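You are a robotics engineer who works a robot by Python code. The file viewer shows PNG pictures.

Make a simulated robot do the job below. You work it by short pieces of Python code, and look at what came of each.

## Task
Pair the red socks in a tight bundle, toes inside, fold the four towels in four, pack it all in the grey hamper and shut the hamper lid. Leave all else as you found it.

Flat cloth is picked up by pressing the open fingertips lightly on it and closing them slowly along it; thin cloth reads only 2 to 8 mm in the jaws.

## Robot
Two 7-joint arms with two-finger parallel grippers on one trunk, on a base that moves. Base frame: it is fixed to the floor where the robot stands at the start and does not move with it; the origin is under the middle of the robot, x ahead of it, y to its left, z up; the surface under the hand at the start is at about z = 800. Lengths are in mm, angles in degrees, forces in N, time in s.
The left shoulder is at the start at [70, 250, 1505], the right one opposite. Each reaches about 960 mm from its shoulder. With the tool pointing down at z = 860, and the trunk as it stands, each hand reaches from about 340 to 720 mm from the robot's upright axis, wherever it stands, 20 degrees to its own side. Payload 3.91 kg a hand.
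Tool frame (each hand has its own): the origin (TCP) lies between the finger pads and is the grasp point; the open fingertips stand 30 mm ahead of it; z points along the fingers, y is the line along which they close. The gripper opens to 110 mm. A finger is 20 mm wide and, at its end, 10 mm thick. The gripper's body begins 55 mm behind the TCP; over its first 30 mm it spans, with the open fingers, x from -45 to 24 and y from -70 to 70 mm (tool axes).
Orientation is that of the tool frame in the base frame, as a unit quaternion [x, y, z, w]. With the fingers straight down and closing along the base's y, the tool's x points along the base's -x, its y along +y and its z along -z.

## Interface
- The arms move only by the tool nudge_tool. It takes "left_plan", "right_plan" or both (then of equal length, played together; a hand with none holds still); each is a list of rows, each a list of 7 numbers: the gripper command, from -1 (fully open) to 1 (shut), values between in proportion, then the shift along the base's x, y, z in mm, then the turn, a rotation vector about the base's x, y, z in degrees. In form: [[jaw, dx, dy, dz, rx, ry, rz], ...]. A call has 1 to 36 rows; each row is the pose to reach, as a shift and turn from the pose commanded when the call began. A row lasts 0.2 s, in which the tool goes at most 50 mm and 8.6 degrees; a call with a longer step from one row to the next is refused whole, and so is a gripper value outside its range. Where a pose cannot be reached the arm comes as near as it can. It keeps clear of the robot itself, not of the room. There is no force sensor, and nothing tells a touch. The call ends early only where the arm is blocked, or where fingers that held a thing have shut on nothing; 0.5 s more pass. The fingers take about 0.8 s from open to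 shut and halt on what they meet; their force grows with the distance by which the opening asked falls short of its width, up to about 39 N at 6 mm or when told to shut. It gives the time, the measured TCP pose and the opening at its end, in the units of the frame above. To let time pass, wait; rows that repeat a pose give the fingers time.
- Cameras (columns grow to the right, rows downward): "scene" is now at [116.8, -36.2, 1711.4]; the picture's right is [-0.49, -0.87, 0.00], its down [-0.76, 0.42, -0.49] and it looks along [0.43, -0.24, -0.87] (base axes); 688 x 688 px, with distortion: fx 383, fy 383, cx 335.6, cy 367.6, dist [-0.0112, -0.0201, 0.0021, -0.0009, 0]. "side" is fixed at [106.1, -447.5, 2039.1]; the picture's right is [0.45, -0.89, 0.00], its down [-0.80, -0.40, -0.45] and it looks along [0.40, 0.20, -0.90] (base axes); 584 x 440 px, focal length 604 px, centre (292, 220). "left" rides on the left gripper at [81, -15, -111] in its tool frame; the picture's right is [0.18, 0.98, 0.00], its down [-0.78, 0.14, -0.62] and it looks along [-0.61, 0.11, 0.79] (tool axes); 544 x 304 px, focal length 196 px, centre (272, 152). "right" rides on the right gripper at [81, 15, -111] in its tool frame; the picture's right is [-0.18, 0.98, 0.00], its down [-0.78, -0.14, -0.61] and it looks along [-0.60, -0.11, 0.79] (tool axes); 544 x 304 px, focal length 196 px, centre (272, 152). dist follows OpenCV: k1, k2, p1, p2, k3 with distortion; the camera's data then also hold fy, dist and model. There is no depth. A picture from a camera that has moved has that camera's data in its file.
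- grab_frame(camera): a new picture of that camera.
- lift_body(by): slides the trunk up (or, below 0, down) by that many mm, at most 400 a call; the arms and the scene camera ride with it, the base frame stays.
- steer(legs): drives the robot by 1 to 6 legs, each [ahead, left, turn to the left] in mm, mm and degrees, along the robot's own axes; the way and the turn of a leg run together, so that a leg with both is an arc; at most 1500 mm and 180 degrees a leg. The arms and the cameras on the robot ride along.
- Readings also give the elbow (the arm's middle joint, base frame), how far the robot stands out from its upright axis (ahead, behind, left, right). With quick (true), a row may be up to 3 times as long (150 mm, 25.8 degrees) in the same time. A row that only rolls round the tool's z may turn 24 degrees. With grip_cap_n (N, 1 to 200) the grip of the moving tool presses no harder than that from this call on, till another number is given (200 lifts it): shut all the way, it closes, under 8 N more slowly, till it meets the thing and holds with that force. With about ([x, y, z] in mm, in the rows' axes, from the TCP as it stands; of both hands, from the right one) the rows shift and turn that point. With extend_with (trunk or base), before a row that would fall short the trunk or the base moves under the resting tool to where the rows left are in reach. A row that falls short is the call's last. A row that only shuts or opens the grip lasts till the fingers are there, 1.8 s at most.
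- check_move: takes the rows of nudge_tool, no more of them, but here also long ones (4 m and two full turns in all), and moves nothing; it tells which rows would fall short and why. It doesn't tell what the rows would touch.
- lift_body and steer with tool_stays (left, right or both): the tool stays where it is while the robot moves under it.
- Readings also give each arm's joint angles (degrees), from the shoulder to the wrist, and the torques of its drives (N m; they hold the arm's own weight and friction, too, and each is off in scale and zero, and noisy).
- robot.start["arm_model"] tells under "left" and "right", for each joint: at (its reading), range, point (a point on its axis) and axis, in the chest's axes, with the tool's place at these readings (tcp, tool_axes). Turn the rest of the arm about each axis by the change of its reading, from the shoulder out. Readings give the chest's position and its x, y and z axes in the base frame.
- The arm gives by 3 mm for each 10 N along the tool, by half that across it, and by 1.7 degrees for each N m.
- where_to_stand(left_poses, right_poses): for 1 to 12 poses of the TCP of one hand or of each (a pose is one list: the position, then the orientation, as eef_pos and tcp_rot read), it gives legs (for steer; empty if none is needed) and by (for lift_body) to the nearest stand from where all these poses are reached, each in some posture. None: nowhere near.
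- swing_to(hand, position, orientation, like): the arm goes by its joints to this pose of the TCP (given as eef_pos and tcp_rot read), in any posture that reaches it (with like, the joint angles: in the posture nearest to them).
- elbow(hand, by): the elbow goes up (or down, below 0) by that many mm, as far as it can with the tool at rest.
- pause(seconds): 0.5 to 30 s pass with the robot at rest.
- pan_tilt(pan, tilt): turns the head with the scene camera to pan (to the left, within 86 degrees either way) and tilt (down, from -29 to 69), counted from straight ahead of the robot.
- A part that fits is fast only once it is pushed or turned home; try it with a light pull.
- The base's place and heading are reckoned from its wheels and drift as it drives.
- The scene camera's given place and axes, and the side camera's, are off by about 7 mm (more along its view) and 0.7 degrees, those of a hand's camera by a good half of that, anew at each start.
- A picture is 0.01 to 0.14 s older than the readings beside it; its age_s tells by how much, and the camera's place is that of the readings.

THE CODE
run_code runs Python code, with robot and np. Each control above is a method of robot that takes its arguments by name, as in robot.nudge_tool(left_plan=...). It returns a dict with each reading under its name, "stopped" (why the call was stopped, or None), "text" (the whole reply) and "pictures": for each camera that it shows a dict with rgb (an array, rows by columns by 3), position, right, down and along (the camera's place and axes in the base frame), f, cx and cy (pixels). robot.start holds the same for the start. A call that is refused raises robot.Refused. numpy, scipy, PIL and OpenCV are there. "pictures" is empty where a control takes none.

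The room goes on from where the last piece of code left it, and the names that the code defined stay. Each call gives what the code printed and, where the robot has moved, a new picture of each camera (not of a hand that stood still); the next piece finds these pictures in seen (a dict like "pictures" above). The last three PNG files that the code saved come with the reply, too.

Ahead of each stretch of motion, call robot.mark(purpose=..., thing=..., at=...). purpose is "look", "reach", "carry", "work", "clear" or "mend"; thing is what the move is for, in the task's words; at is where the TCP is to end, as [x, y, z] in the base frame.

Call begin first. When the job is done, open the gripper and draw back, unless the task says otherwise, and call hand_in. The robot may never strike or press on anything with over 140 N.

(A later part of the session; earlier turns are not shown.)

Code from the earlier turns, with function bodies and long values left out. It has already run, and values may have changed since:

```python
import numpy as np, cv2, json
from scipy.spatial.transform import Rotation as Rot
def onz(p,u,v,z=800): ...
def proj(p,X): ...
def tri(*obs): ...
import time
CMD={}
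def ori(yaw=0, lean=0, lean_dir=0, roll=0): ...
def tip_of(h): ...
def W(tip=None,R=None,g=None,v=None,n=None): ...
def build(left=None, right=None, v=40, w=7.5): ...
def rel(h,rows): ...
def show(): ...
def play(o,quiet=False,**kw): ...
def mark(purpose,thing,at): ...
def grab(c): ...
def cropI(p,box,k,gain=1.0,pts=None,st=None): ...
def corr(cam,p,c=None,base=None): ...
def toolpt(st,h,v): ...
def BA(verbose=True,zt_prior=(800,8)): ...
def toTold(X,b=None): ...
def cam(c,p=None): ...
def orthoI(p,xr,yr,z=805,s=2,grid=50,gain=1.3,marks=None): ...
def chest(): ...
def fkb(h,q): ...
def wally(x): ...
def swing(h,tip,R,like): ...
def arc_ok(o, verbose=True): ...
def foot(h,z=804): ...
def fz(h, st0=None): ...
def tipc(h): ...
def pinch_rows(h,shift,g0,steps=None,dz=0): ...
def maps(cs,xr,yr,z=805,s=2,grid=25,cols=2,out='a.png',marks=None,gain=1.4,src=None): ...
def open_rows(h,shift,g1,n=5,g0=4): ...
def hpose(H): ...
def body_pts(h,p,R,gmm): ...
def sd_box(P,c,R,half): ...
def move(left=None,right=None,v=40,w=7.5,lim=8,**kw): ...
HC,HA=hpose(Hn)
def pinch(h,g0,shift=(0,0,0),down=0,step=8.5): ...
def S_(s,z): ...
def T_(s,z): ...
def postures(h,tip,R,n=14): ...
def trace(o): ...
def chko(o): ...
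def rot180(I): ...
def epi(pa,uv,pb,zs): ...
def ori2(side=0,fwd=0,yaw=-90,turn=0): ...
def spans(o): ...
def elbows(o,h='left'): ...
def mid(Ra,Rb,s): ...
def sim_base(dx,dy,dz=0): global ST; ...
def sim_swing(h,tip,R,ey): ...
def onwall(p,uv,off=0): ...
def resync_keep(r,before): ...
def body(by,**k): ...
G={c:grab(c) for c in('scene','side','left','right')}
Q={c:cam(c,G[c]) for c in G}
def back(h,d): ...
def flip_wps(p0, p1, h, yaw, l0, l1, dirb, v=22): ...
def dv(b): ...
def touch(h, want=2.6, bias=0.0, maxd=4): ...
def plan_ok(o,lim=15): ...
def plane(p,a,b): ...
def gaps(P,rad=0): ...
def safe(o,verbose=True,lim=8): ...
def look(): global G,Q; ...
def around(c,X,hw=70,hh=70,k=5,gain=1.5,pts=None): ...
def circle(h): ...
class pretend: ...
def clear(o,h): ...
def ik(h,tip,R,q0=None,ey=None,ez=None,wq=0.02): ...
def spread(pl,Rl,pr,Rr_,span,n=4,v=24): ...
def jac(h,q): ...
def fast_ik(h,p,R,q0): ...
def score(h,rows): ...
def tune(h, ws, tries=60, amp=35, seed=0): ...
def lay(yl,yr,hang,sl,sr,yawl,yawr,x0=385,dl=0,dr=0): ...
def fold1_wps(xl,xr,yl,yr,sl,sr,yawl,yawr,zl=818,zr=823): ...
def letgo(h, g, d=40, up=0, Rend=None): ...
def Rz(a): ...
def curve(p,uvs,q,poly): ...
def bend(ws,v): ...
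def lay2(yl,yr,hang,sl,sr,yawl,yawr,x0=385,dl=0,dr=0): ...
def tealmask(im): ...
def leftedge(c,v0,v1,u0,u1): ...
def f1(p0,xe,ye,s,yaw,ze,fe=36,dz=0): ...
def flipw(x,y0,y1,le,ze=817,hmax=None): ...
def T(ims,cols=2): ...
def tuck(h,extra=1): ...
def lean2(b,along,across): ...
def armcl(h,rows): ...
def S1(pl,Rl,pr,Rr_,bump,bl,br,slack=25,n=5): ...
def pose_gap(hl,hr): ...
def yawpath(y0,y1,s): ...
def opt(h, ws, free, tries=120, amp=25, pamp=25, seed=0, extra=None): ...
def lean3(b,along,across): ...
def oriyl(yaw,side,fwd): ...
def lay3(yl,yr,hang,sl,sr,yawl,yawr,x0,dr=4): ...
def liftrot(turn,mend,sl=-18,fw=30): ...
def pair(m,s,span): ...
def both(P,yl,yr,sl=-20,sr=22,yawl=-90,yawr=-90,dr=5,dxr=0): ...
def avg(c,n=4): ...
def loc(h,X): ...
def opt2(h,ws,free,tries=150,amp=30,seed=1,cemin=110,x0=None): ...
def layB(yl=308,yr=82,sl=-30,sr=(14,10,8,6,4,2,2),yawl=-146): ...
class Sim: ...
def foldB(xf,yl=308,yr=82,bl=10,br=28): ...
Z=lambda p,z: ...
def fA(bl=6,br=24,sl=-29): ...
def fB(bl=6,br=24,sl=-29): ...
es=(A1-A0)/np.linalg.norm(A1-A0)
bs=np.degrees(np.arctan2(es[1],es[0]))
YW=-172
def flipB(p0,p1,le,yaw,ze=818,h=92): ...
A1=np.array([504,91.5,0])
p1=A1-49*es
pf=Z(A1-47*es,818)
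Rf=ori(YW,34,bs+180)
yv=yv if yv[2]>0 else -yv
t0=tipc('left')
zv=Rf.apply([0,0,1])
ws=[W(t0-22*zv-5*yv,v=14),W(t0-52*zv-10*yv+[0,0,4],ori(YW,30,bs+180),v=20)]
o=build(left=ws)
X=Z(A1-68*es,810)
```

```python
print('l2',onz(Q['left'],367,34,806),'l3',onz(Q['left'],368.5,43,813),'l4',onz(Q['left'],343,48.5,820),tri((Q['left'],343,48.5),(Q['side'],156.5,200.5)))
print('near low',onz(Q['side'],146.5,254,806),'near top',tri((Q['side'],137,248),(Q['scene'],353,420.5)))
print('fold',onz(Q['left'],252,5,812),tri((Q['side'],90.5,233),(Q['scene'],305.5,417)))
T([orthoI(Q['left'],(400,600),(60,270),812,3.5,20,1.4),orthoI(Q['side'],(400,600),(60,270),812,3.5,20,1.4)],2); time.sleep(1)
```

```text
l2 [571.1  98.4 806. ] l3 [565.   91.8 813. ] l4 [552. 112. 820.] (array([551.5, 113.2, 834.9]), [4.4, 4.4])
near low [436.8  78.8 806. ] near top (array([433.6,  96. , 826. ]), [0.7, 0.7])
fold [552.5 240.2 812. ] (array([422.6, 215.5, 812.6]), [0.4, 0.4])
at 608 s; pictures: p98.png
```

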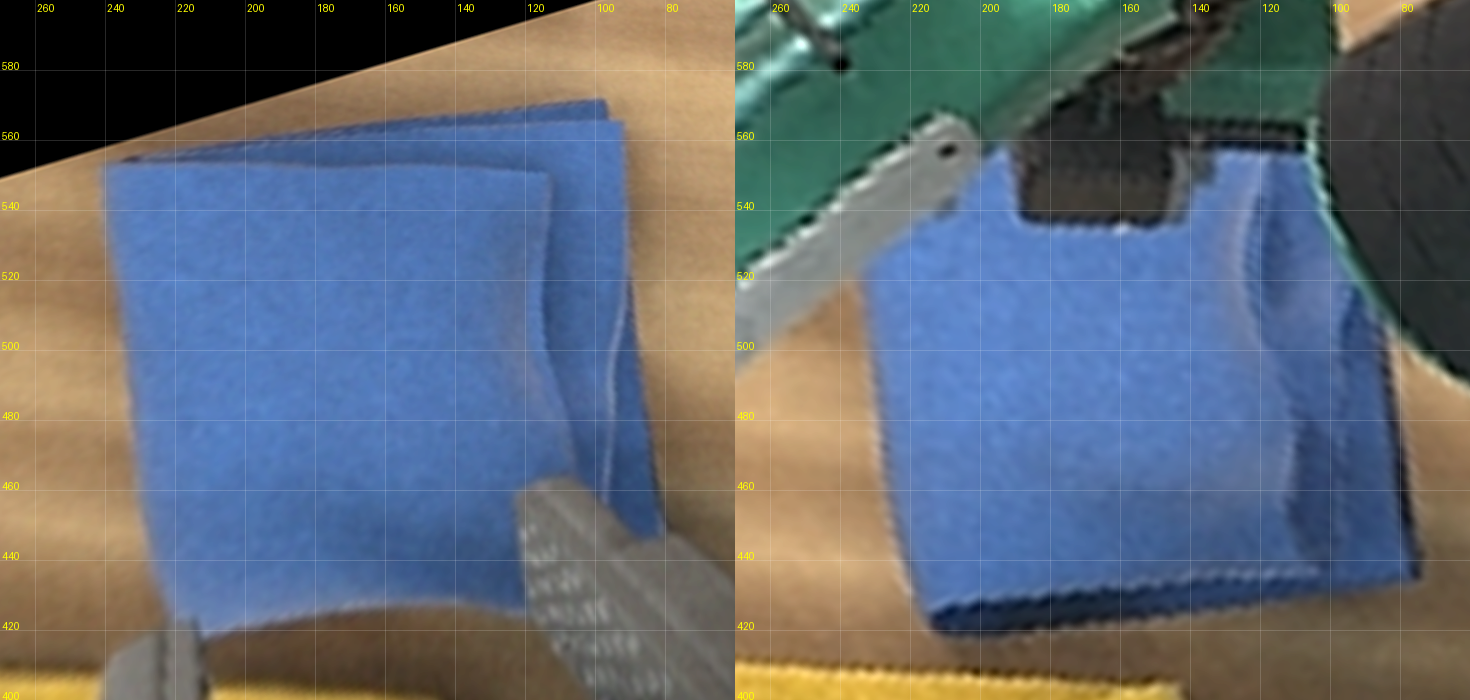

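```python
a_=dv(HA); b_=dv(HA+90); ez=np.array([0,0,1.]); HC3=np.array([HC[0],HC[1],0.]); print(HA,HC)
TAB=HC3-147*a_+948*ez
def cage(p,ins,off,T0=None,yaw=106):
    f=np.cos(np.radians(p))*a_-np.sin(np.radians(p))*ez; n=np.sin(np.radians(p))*a_+np.cos(np.radians(p))*ez
    return (TAB if T0 is None else T0)+ins*f+off*n, ori(yaw,90-p,HA)
pt,Rt=cage(40,-35,10); print(pt)
p0=tipc('right'); R0_=CMD['right'][1]
from scipy.spatial.transform import Slerp
sl_=Slerp([0,1],Rot.concatenate([R0_,Rt]))
Rw=[W(p0+(pt-p0)*f+[0,0,dz],sl_(g),v=36) for f,dz,g in((.3,12,.3),(.62,22,.62),(.9,18,.9))]+[W(pt,Rt,g=40,v=20)]
Rw2=opt('right',Rw,[0,1,2],tries=160,amp=22,pamp=25)
Lw=[W([495,150,1000],ori(-165,16,100),v=36),W([480,230,1050],ori(-155,8,40),v=42),W([460,310,1085],ori(-145,18,10),v=42),W([445,365,1100],ori(-135,28,0),v=30)]
o=build(Lw,Rw2); print(plan_ok(o))
for h in o: print(armcl(h,o[h]))
```

```text
15.982603242327306 [ 524.5 -262.8  945. ]
[ 363.6 -308.9  978.2]
[[26. 28. 13. -8.  5. -3.]
 [-5. 15. -5.  0.  3. -1.]] ({'cl': 35, 'ce': 93, 'err': np.float64(0.1), 'jm': np.float64(10.2), 'q6': 56, 'tot': 326, 'sw': 23, 'el': array([-137., -204., 1120.]), 'q': array([ -26.,   -2.,   34.,  116.,   48.,  -56., -140.])}, 13)
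left 14 rows; elbow end [  49.1  572.  1200.1] y range 261.0 572.0 ik err 0.0 q4 49.0 117.0 q6 -106.0 q7 -128.0 -99.0 {'arm-wall': (-34, 13), 'upper-wall': (-44, 13), 'elbow-wall': (-59, 13)}
right 14 rows; elbow end [-137.1 -205.  1120.4] y range -323.0 -205.0 ik err 0.0 q4 112.0 117.0 q6 -102.0 q7 -140.0 -73.0 {'hand-hamper': (35, 13)}
NOT SAFE
False
{'cl': -35, 'ce': -60, 'err': np.float64(1.4), 'jm': np.float64(8.9), 'q6': 84, 'tot': 258, 'sw': 51, 'el': array([  49.,  572., 1201.]), 'q': array([ 21.,  40., -35., 117.,  30., -84., -99.])}
{'cl': 35, 'ce': 91, 'err': np.float64(0.1), 'jm': np.float64(9.7), 'q6': 56, 'tot': 327, 'sw': 23, 'el': array([-137., -205., 1120.]), 'q': array([ -26.,   -2.,   34.,  116.,   48.,  -56., -140.])}
at 608 s; pictures: none, as the robot has not moved
```

```python
def lrest(yaw,P=(520,385,1090),le=35):
    q0=tipc('left'); R0=CMD['left'][1]; R1=ori(yaw,le,0); s=Slerp([0,1],Rot.concatenate([R0,R1])); P=np.array(P,float)
    return [W(q0+(P-q0)*f+[0,0,dz],s(g),v=42) for f,dz,g in((.22,25,.27),(.5,25,.55),(.78,12,.8))]+[W(P,R1,v=30)]
for yaw in(-100,-70):
    Lw=opt('left',lrest(yaw),[0,1,2],tries=140,amp=25,pamp=25)
print(circle('left'))
with Sim() as s:
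    print(safe(build(right=Rw2))); s.run(build(right=Rw2))
print(robot.check_move(right_plan=rel('right',build(right=Rw2)['right']))['text'])
```

```text
[[-17.  -2.  -9.  -1.  -0.   2.]
 [ -8.  16.  -6.   0.  -5.  -0.]] ({'cl': 60, 'ce': 67, 'err': np.float64(0.1), 'jm': np.float64(10.4), 'q6': 78, 'tot': 271, 'sw': 22, 'el': array([  58.,  440., 1122.]), 'q': array([ 15.,  18., -13., 106.,  16., -82., -90.])}, 13)
[[0. 0. 0. 0. 0. 0.]
 [0. 0. 0. 0. 0. 0.]] ({'cl': 70, 'ce': 72, 'err': np.float64(0.0), 'jm': np.float64(7.6), 'q6': 82, 'tot': 274, 'sw': 20, 'el': array([  59.,  431., 1119.]), 'q': array([ 15.,  16., -11., 106.,  15., -82., -62.])}, 15)
left elbow [ 243.   246.5 1214.3] lowest [ 189.5  180.4 1187.3]
(array([ 243. ,  246.5, 1214.3]), array([ 189.5,  180.4, 1187.3]))
right 14 rows; elbow end [-137.1 -205.  1120.4] y range -323.0 -205.0 ik err 0.0 q4 112.0 117.0 q6 -102.0 q7 -140.0 -73.0 {'hand-hamper': (35, 13)}
True
   right 14 {'cl': 35, 'ce': 91, 'err': np.float64(0.1), 'jm': np.float64(9.7), 'q6': 56, 'tot': 327, 'sw': 23, 'el': array([-137., -205., 1120.]), 'q': array([ -26.,   -2.,   34.,  116.,   48.,  -56., -140.])}
every row is in reach
at 608 s; pictures: scene, side
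```

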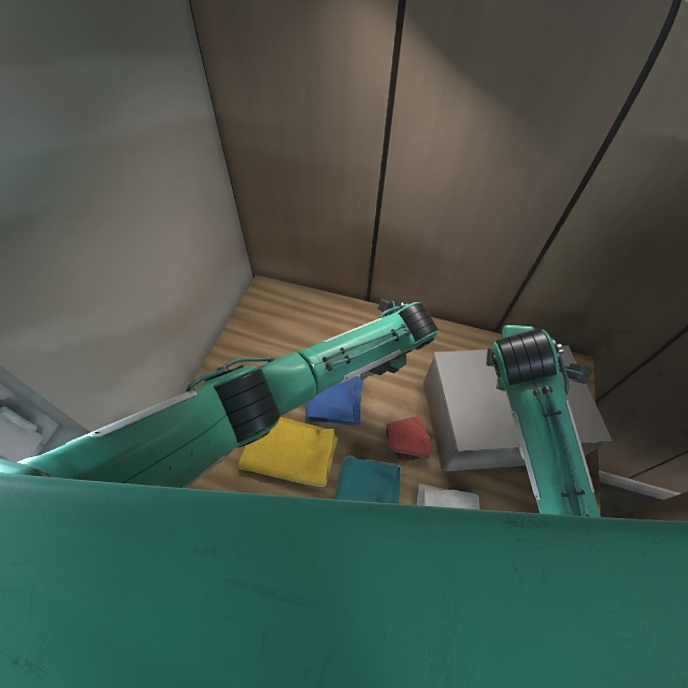

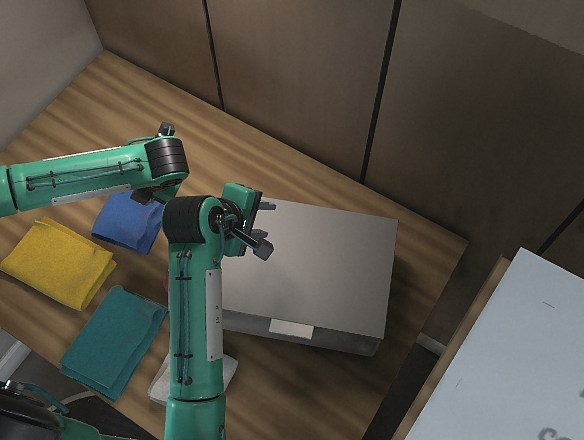

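```python
o=build(Lw,Rw2)
mark('reach','hamper lid: its tab',o['right'][-1][0])
if plan_ok(o):
    n=len(o['left']); k=int(n*.6)
    play({h:o[h][:k] for h in o})
    print(armcl('left',o['left'][k:]),armcl('right',o['right'][k:]))
    rest={h:o[h][k:] for h in o}
    if safe(rest): play(rest)
look()
T([cropI(avg('right',3),(120,0,440,220),3,1.3),around('side',TAB,70,60,5,1.3)],2); time.sleep(1)
```

```text
left 17 rows; elbow end [  58.5  432.7 1119.9] y range 269.0 438.0 ik err 0.0 q4 51.0 106.0 q6 -105.0 q7 -124.0 -62.0 {}
right 17 rows; elbow end [-138.4 -208.  1121.1] y range -325.0 -208.0 ik err 0.0 q4 112.0 117.0 q6 -102.0 q7 -139.0 -73.0 {'hand-hamper': (35, 16)}
check: every row is in reach
rows 10 t 610.8 wall 1
left tip [ 511.1  262.3 1043.6] err [-0.1 -0.1  1. ] w 41.9 elb [144.1, 409.0, 1147.1] q [28.2, 12.2, -33.5, 94.0, 17.4, -100.4, -86.3]
right tip [ 407.9 -263.9 1033.1] err [ 0.4  1.  -0.2] w 40.3 elb [-10.9, -326.1, 1111.9] q [-11.2, 18.2, 25.1, 112.5, 56.3, -92.6, -103.1]
{'cl': 70, 'ce': 76, 'err': np.float64(1.2), 'jm': np.float64(3.6), 'q6': 83, 'tot': 96, 'sw': 18, 'el': array([  58.,  420., 1115.]), 'q': array([ 15.,  14., -10., 106.,  14., -83., -64.])} {'cl': 35, 'ce': 85, 'err': np.float64(0.0), 'jm': np.float64(7.2), 'q6': 55, 'tot': 145, 'sw': 25, 'el': array([-141., -213., 1122.]), 'q': array([ -27.,   -1.,   33.,  116.,   49.,  -55., -138.])}
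left 7 rows; elbow end [  59.   419.1 1115.2] y range 416.0 426.0 ik err 0.0 q4 96.0 106.0 q6 -98.0 q7 -83.0 -64.0 {}
right 7 rows; elbow end [-140.6 -213.1 1122. ] y range -318.0 -213.0 ik err 0.0 q4 112.0 116.0 q6 -88.0 q7 -138.0 -109.0 {'hand-hamper': (35, 6)}
rows 7 t 613.2 wall 1
left tip [ 519.2  386.  1090.6] err [-0.8  0.8  0.6] w 41.9 elb [56.9, 420.1, 1115.9] q [14.6, 14.5, -10.0, 106.8, 14.2, -83.2, -63.4]
right tip [ 363.5 -308.1  979.1] err [0.  0.8 1.1] w 40.3 elb [-142.9, -215.2, 1124.1] q [-27.6, -1.0, 32.9, 116.8, 48.6, -54.8, -138.4]
at 613 s; pictures: scene, right, left, side, p99.png
```

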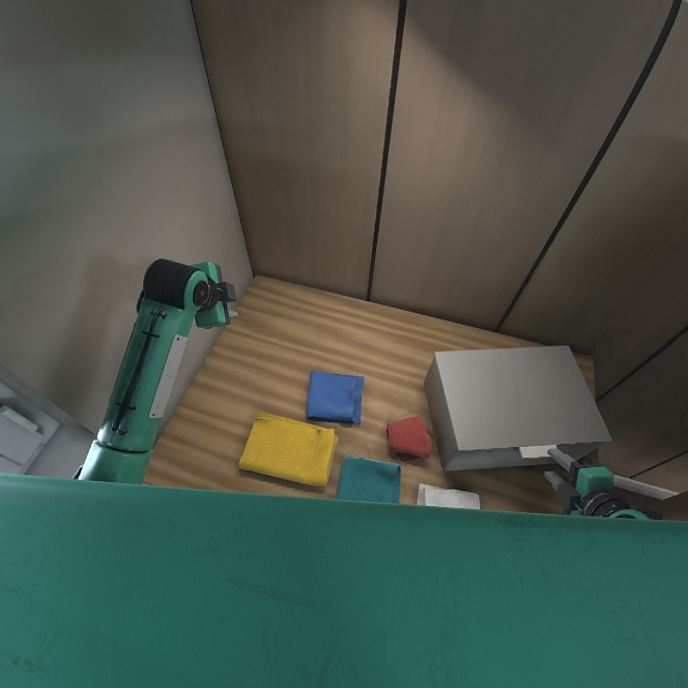

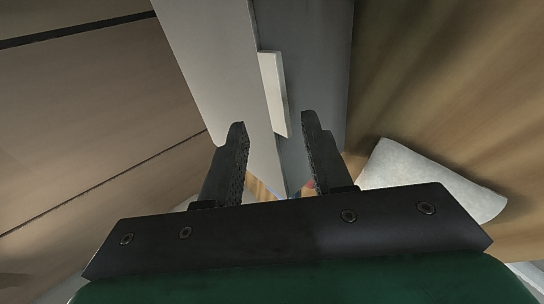

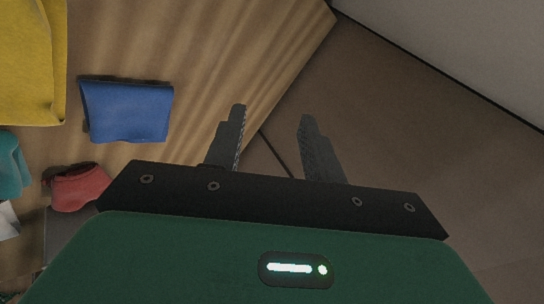

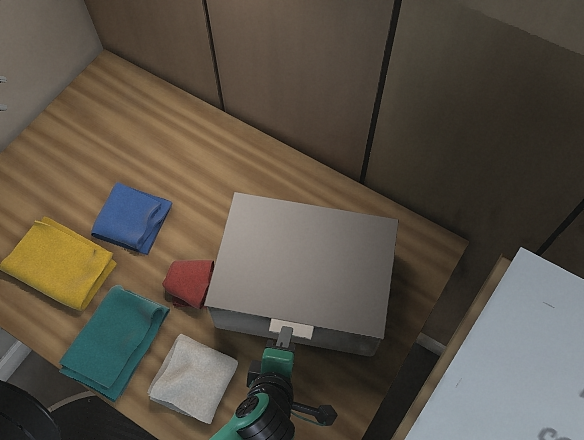

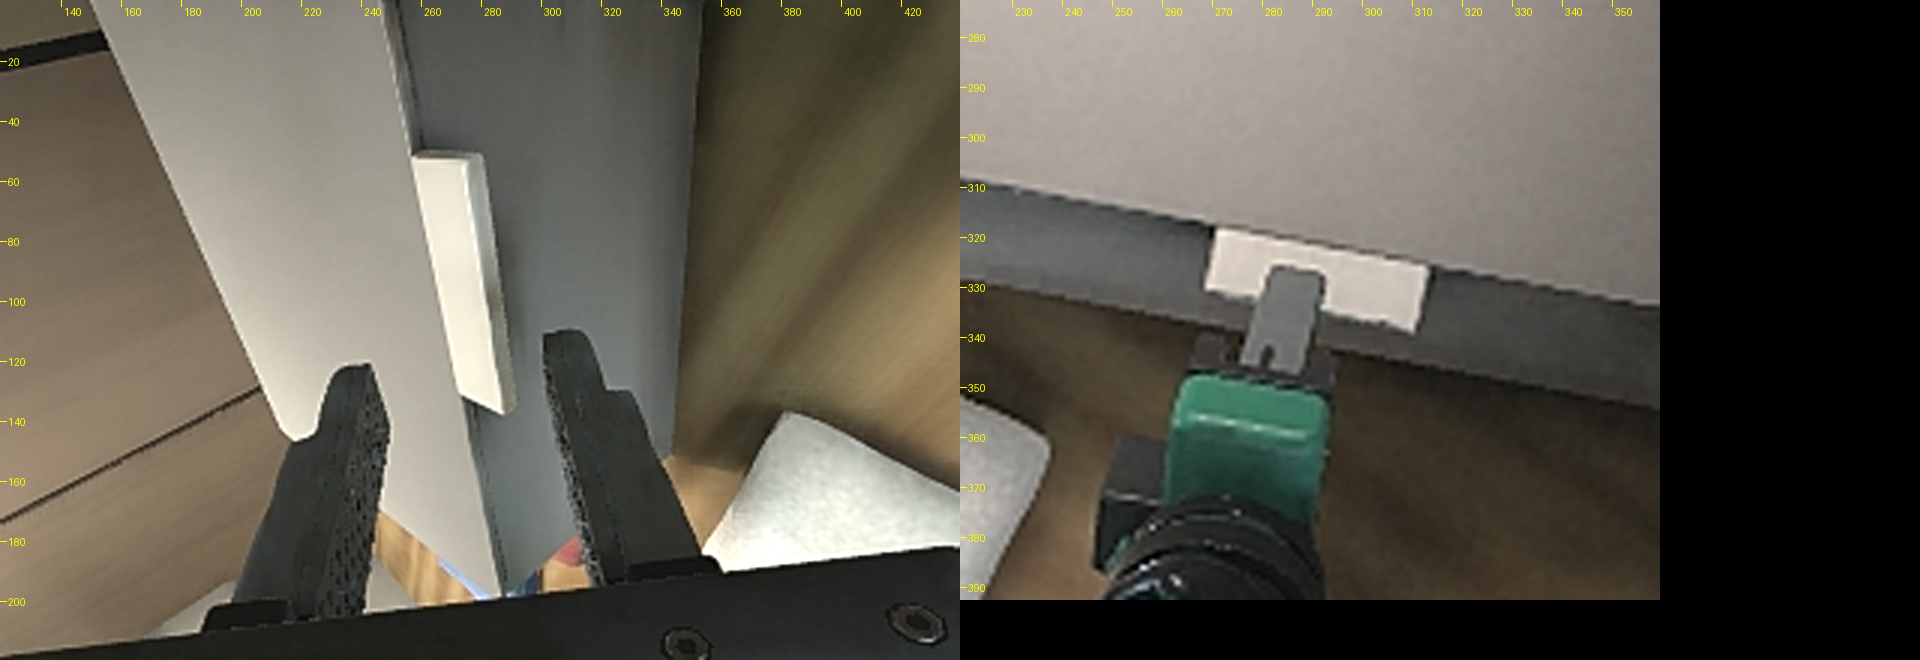

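```python
def hl(X): d=np.array(X)-HC3; return np.array([d@a_,d@b_,X[2]]).round(1)
for nm,r,s in(('front right top',(274.5,52.5),(310.7,339)),('front left top',(286,137.5),(268.5,330.5)),('back right',(257,51.5),(313.3,325.7)),('back left',(272,131.5),(270.6,317.5))):
    X,err=tri((Q['right'],*r),(Q['side'],*s)); print(nm,hl(X),err)
print('tab front bottom right',[hl(onz(Q['right'],280,50.5,z)) for z in(938,940,942,944)])
print('wall foot',hl(onz(Q['right'],353,0,802)),hl(onz(Q['right'],344,150,802)))
for uv in((234,192),(398,219),(385.5,338.5),(208,306)): print(hl(onz(Q['side'],*uv,947)))
print('tips',hl(tipc('right')))
```

```text
front right top [-151.   -41.8  954.3] [3.1, 3.1]
front left top [-147.1   37.1  951.5] [3.6, 3.6]
back right [-125.6  -41.6  952.3] [2.5, 2.5]
back left [-123.1   38.7  951.1] [2.9, 2.9]
tab front bottom right [array([-137. ,  -41.5,  938. ]), array([-139.4,  -42.1,  940. ]), array([-141.8,  -42.7,  942. ]), array([-144.2,  -43.3,  944. ])]
wall foot [-114.5  -58.9  802. ] [-114.9  159.3  802. ]
[122.7 168.1 947. ]
[ 122.3 -168.1  947. ]
[-124.  -172.1  947. ]
[-123.5  160.6  947. ]
tips [-167.4   -0.   978.2]
at 613 s; pictures: none, as the robot has not moved
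```

```python
HG=HC3+121*a_+945*ez
def tabat(th):
    c,s=np.cos(np.radians(th)),np.sin(np.radians(th)); x,z=-270,5
    return HG+(x*c+z*s)*a_+(-x*s+z*c)*ez
def lidW(th,v=30,g=None,ins=24,slack=0):
    p=40+20*th/90; g=g or float(np.interp(th,[0,35,120],[44,30,30]))
    off=g/2-3-ins*max(0,np.tan(np.radians(th-p)))-slack
    t,R=cage(p,ins,off,tabat(th)); return W(t,R,g=g,v=v)
t1,R1=cage(40,0,13,tabat(0)); t2,R2=cage(40,24,13,tabat(0))
ws=[W(t1,R1,g=44,v=18),W(t2,R2,v=12)]
o=build(right=ws); mark('reach','hamper lid: its tab',o['right'][-1][0])
print(safe(o,lim=-30),chko(o)); 
with Sim() as s:
    s.run(o); o2=build(right=[lidW(2,8),lidW(8,18)]+[lidW(t,32) for t in(18,30,42,54,66,74)]+[lidW(80,20)]); s.run(o2); print(len(o2['right']))
play(o); look()
T([cropI(avg('right',3),(200,40,360,180),6,1.3),around('side',TAB,50,40,8,1.3)],2); time.sleep(1)
```

```text
right 4 rows; elbow end [-100.  -209.2 1106.3] y range -213.0 -209.0 ik err 0.0 q4 108.0 114.0 q6 -54.0 q7 -139.0 -138.0 {'hand-hamper': (4, 2)}
check: every row is in reach
True True
   right 4 {'cl': 6, 'ce': 186, 'err': np.float64(0.7), 'jm': np.float64(3.1), 'q6': 52, 'tot': 26, 'sw': 18, 'el': array([-100., -209., 1106.]), 'q': array([ -21.,   -1.,   30.,  108.,   45.,  -52., -139.])}
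   right 14 {'cl': -2, 'ce': 169, 'err': np.float64(0.9), 'jm': np.float64(6.3), 'q6': 53, 'tot': 225, 'sw': 6, 'el': array([ 217., -250., 1143.]), 'q': array([  25.,   12.,   13.,  106.,   18., -102., -105.])}
14
rows 4 t 614.4 wall 1
left tip [ 520.4  385.7 1089.7] err [ 0.4  0.5 -0.3] w 41.9 elb [57.9, 420.0, 1116.0] q [14.6, 14.5, -10.0, 106.7, 14.2, -83.1, -63.5]
right tip [ 407.9 -295.4  945.2] err [1.  1.  0.8] w 44.3 elb [-101.0, -209.9, 1107.0] q [-21.2, -0.8, 30.0, 109.1, 45.0, -52.3, -139.1]
at 614 s; pictures: scene, right, side, p100.png
```

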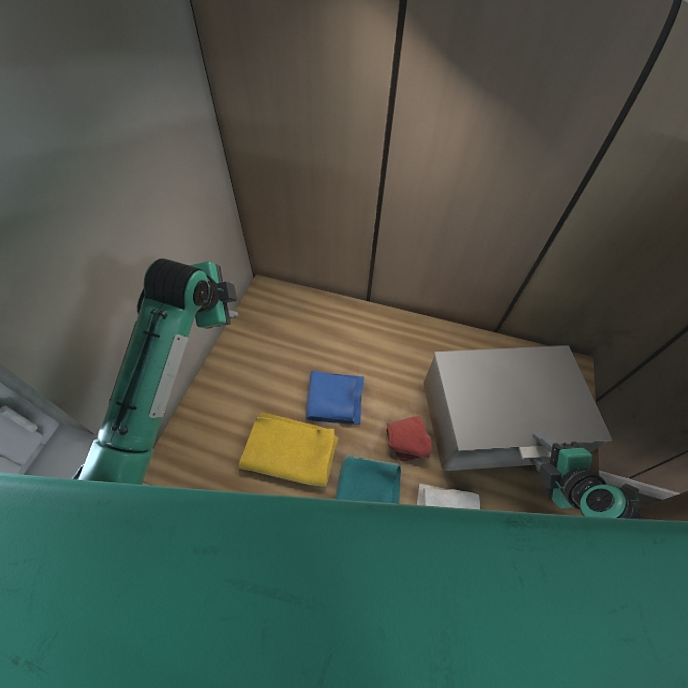

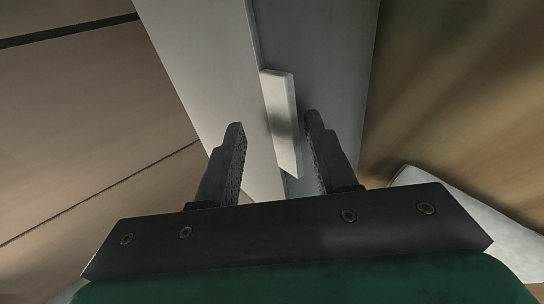

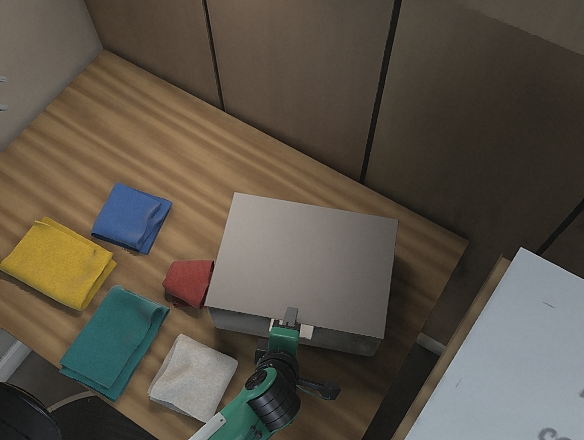

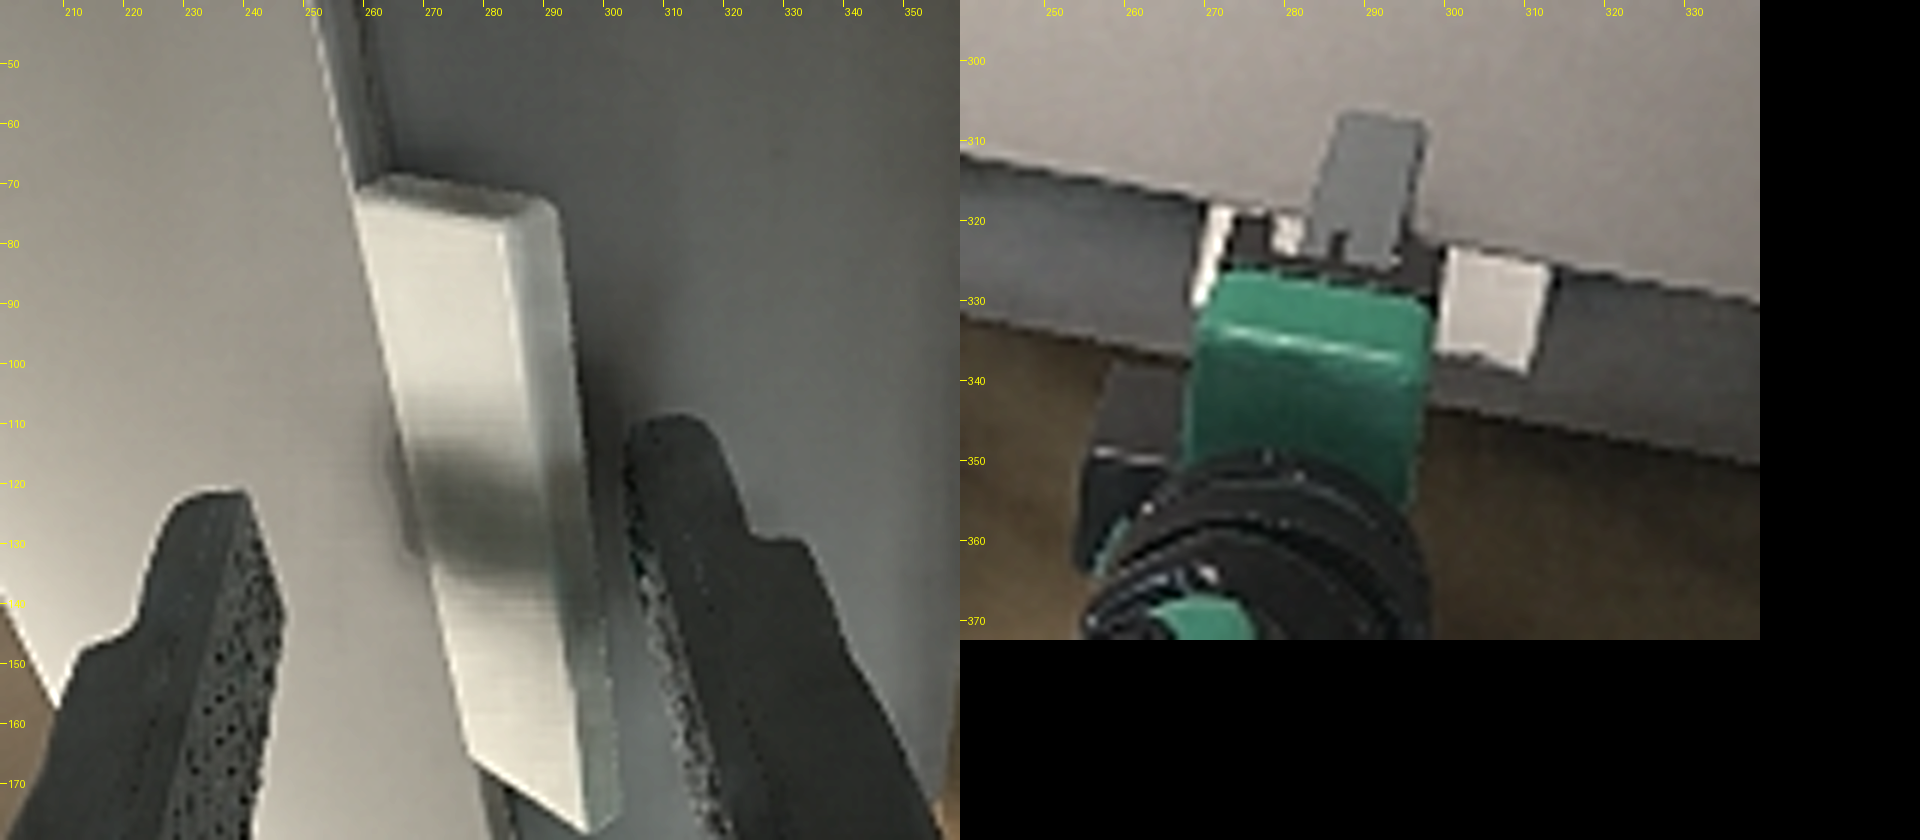

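```python
from scipy.optimize import least_squares
def fitab(p1,p2):
    f=lambda x:np.r_[np.array(proj(Q['right'],x-40*b_))-p1,np.array(proj(Q['right'],x+40*b_))-p2]
    r=least_squares(f,TAB); return r.x,r.fun.round(1)
for nm,p1_,p2_ in(('top front',(283.5,77),(297,178.5)),('bottom front',(292,73),(303.5,174)),('top back',(258.5,71),(277.5,166))):
    X,f=fitab(np.array(p1_),np.array(p2_)); R=CMD['right'][1]; print(nm,hl(X),f,'tool',R.inv().apply(X-tip_of('right')).round(1))
```

```text
top front [-143.2   -1.4  948.2] [-0.2  0.   0.3 -0. ] tool [  2.1  12.  -18.9]
bottom front [-143.5   -1.5  941.6] [ 0.2 -0.  -0.2  0. ] tool [  2.2  17.2 -14.9]
top back [-121.1   -2.6  949. ] [-0.4  0.1  0.6 -0.1] tool [ 3.3 -2.9 -2.4]
at 614 s; pictures: none, as the robot has not moved
```

```python
HG=HC3+120*a_+943*ez
def tabat(th):
    c,s=np.cos(np.radians(th)),np.sin(np.radians(th)); x,z=-263.5,2
    return HG+(x*c+z*s)*a_+(-x*s+z*c)*ez
o2=build(right=[lidW(2,8,ins=20),lidW(8,18,ins=22)]+[lidW(t,32,ins=23) for t in(18,30,42,54,66,74)]+[lidW(80,20,ins=23)])
mark('work','hamper lid: swing it open',o2['right'][-1][0])
if chko(o2): play(o2)
look()
T([cropI(avg('right',3),(160,20,400,200),4,1.3),cropI(G['side'],(180,130,440,380),3,1.3)],2); time.sleep(1)
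```

```text
check: every row is in reach
rows 14 t 617.7 wall 2
left tip [ 520.5  385.6 1089.8] err [ 0.5  0.4 -0.2] w 41.9 elb [56.2, 420.1, 1114.9] q [14.4, 14.6, -9.9, 107.1, 14.2, -83.2, -63.4]
right tip [ 612.3 -237.4 1185.2] err [0.7 0.4 0.4] w 30.1 elb [210.8, -251.1, 1137.1] q [23.8, 12.2, 12.8, 107.0, 18.2, -101.8, -104.5]
at 618 s; pictures: scene, right, side, p101.png
```

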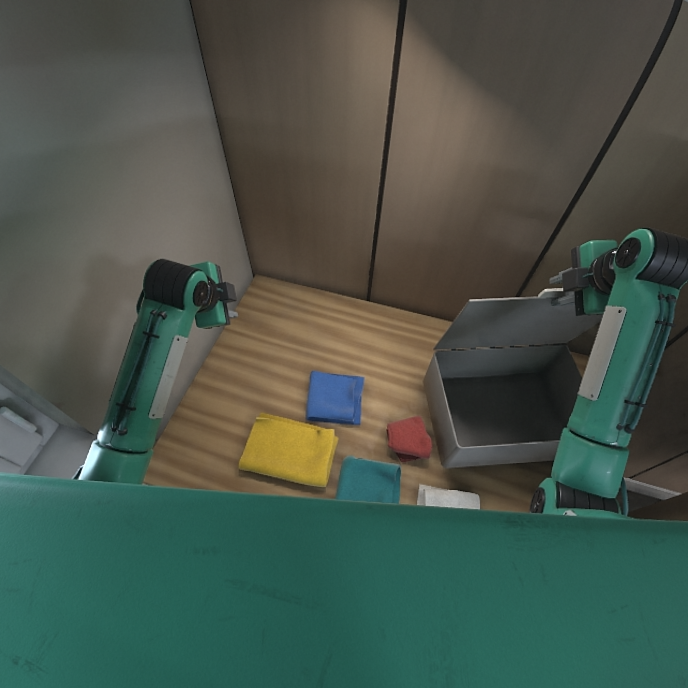

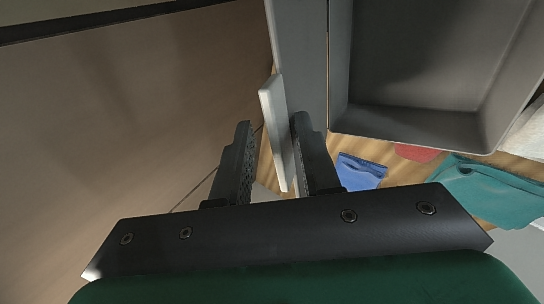

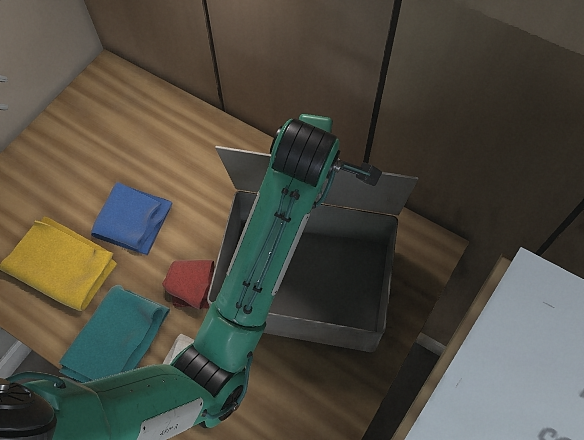

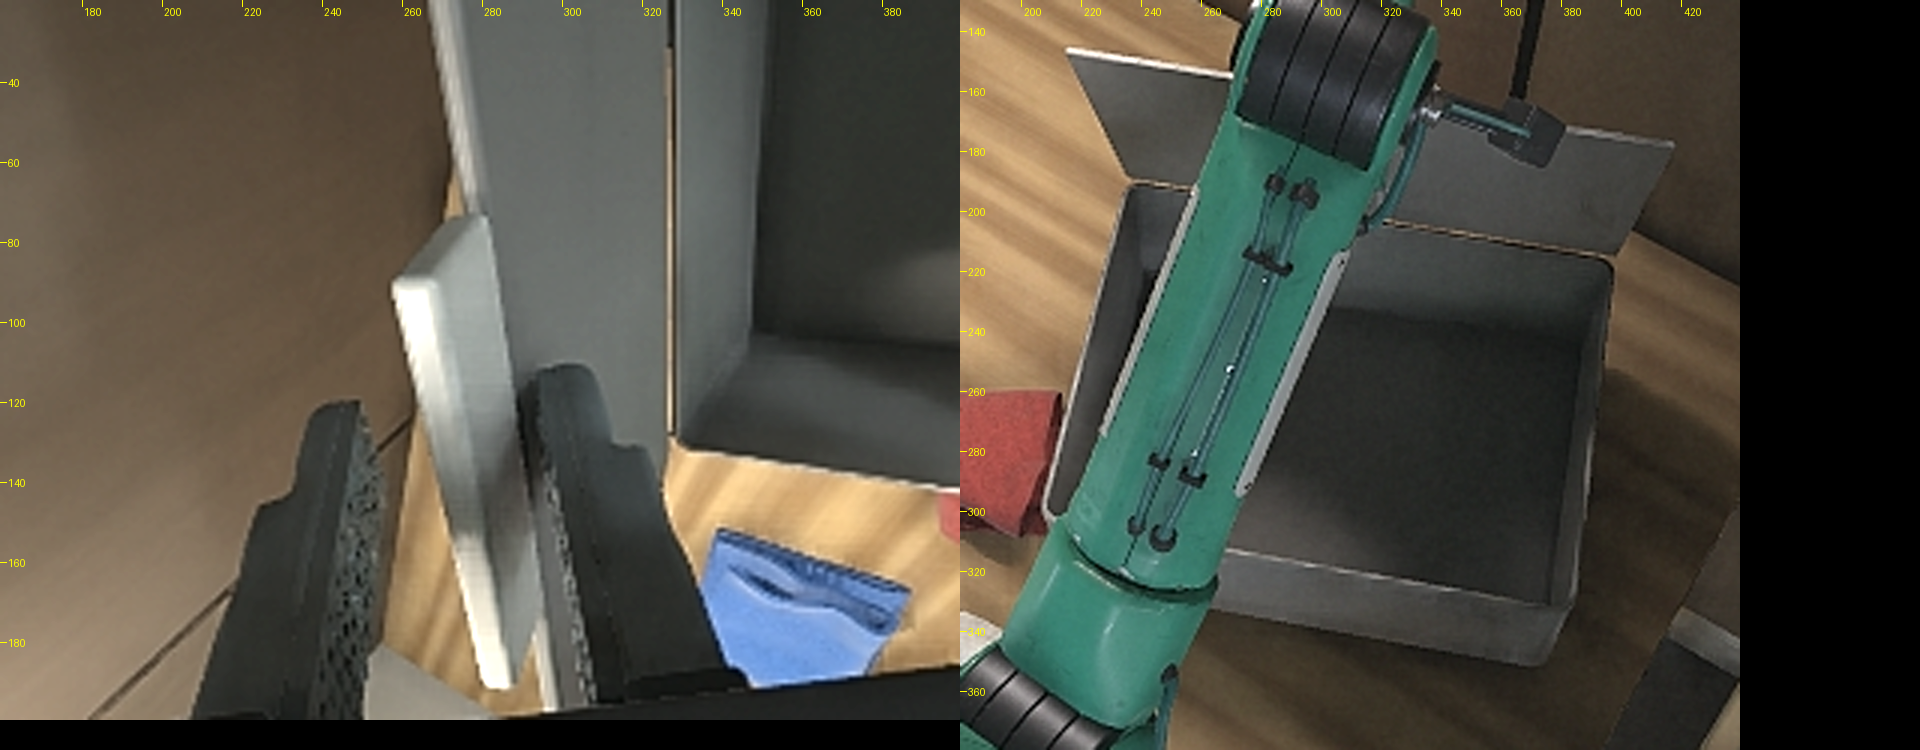

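```python
def lidang():
    return None
o2=build(right=[lidW(88,20,ins=22),lidW(95,12,ins=21)])
if chko(o2): play(o2)
look()
T([cropI(avg('right',3),(160,20,400,200),4,1.3),cropI(G['side'],(180,100,450,380),3,1.3)],2); time.sleep(1)
```

```text
check: every row is in reach
rows 5 t 619.1 wall 1
left tip [ 520.4  385.6 1089.9] err [ 0.4  0.4 -0.1] w 41.9 elb [56.0, 421.0, 1114.9] q [14.4, 14.6, -9.9, 107.2, 14.2, -83.3, -63.4]
right tip [ 672.2 -219.5 1186.6] err [0.3 1.  0.6] w 30.1 elb [262.0, -239.9, 1168.0] q [32.6, 11.9, 8.6, 94.4, 15.4, -100.1, -103.9]
at 619 s; pictures: scene, right, side, p102.png
```

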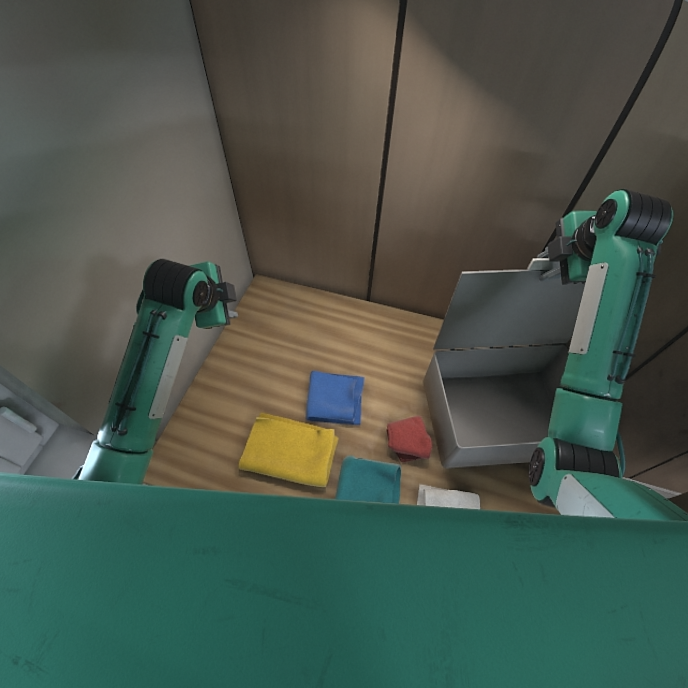

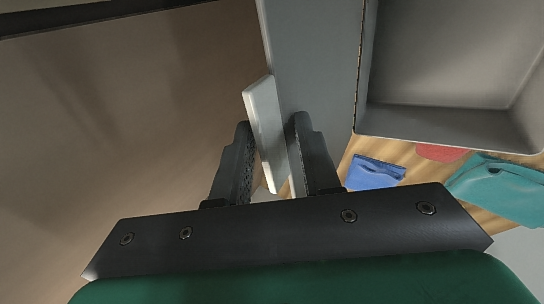

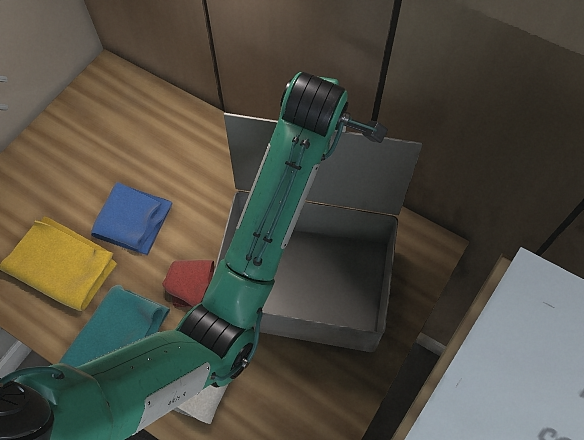

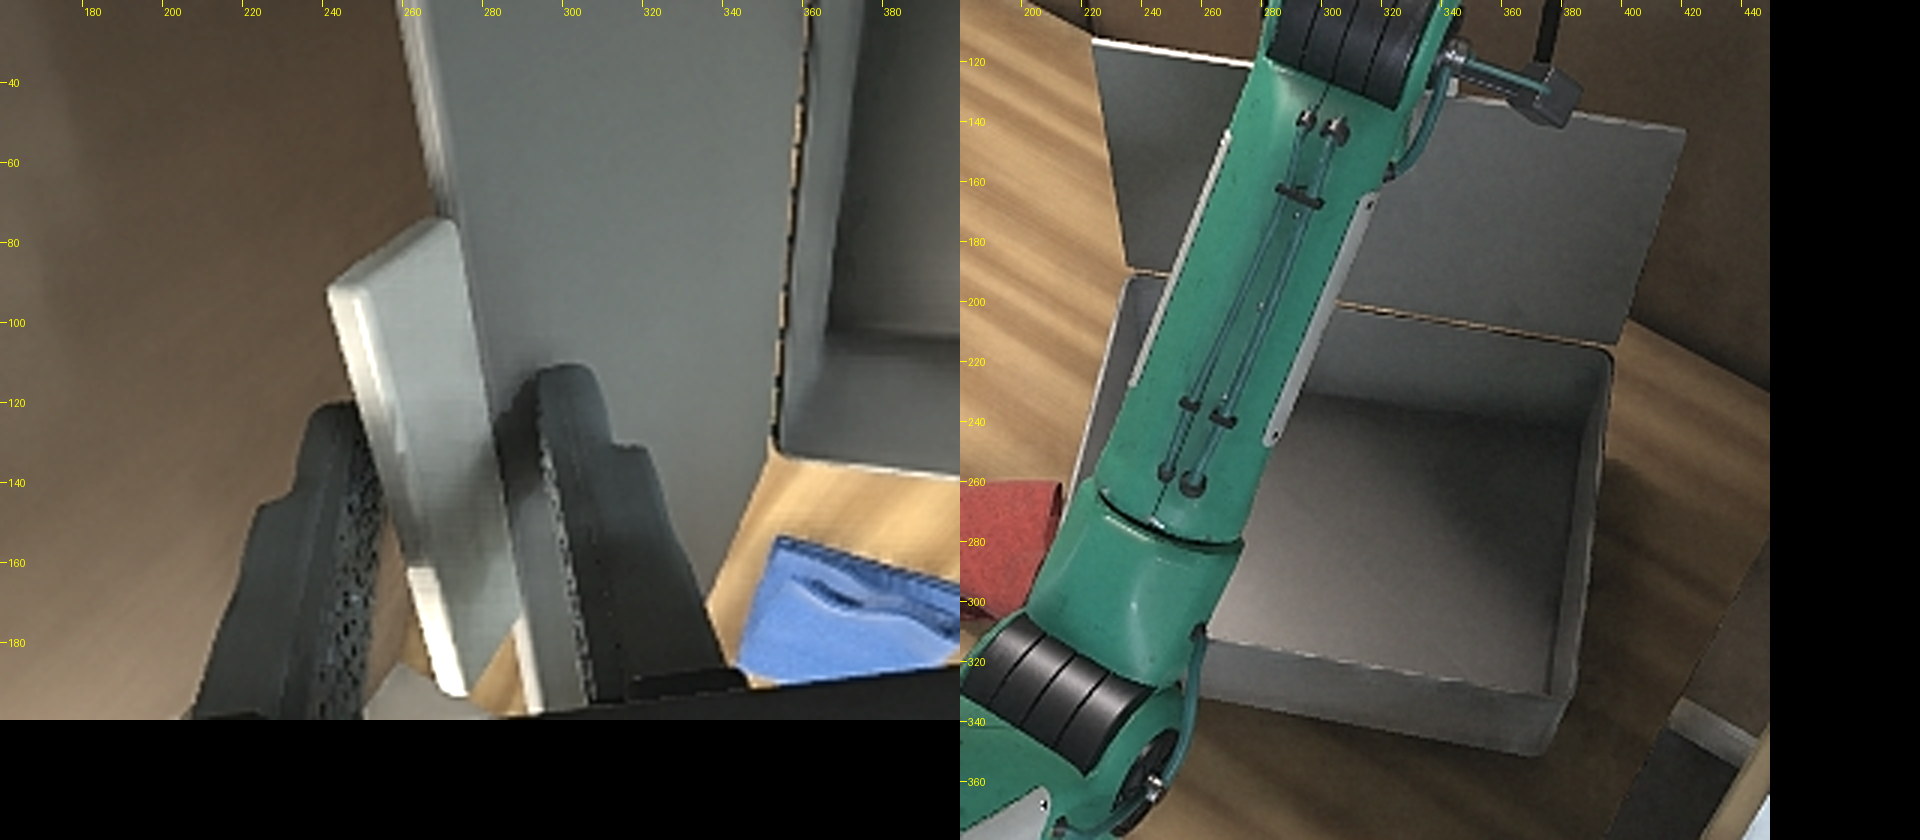

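```python
def lidB(th,p,g,ins=20,v=10):
    t,R=cage(p,ins,-g/2+3,tabat(th)); return W(t,R,g=g,v=v,n=2)
o2=build(right=[lidB(102,65,52),lidB(106,68,76),lidB(110,70,100)])
print(armcl('right',o2['right']))
if chko(o2): play(o2)
look()
def lidangle(uv):
    # lid's top right corner in the side picture
    f=lambda x:np.array(proj(Q['side'],HG-168*b_-243*np.cos(np.radians(x[0]))*a_+243*np.sin(np.radians(x[0]))*ez))-uv
    r=least_squares(f,[95.]); return r.x.round(1),r.fun.round(1)
print(lidangle((421.5,142.5)))
T([cropI(avg('right',3),(120,0,440,200),3,1.3),cropI(G['side'],(180,60,450,380),3,1.3)],2); time.sleep(1)
```

```text
{'cl': 68, 'ce': 168, 'err': np.float64(0.5), 'jm': np.float64(3.9), 'q6': 100, 'tot': 27, 'sw': 6, 'el': array([ 291., -234., 1191.]), 'q': array([  38.,   12.,    5.,   82.,   13., -101., -104.])}
check: every row is in reach
rows 6 t 620.6 wall 1
left tip [ 520.3  385.6 1089.9] err [ 0.3  0.4 -0.1] w 41.9 elb [56.0, 421.0, 1114.9] q [14.4, 14.6, -9.9, 107.2, 14.2, -83.3, -63.4]
right tip [ 693.1 -214.  1155.1] err [0.8 0.5 0.1] w 100.1 elb [289.8, -237.0, 1189.1] q [37.7, 12.3, 4.8, 82.6, 13.3, -101.8, -103.4]
(array([96.2]), array([-0.3, -0. ]))
at 621 s; pictures: scene, right, side, p103.png
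```

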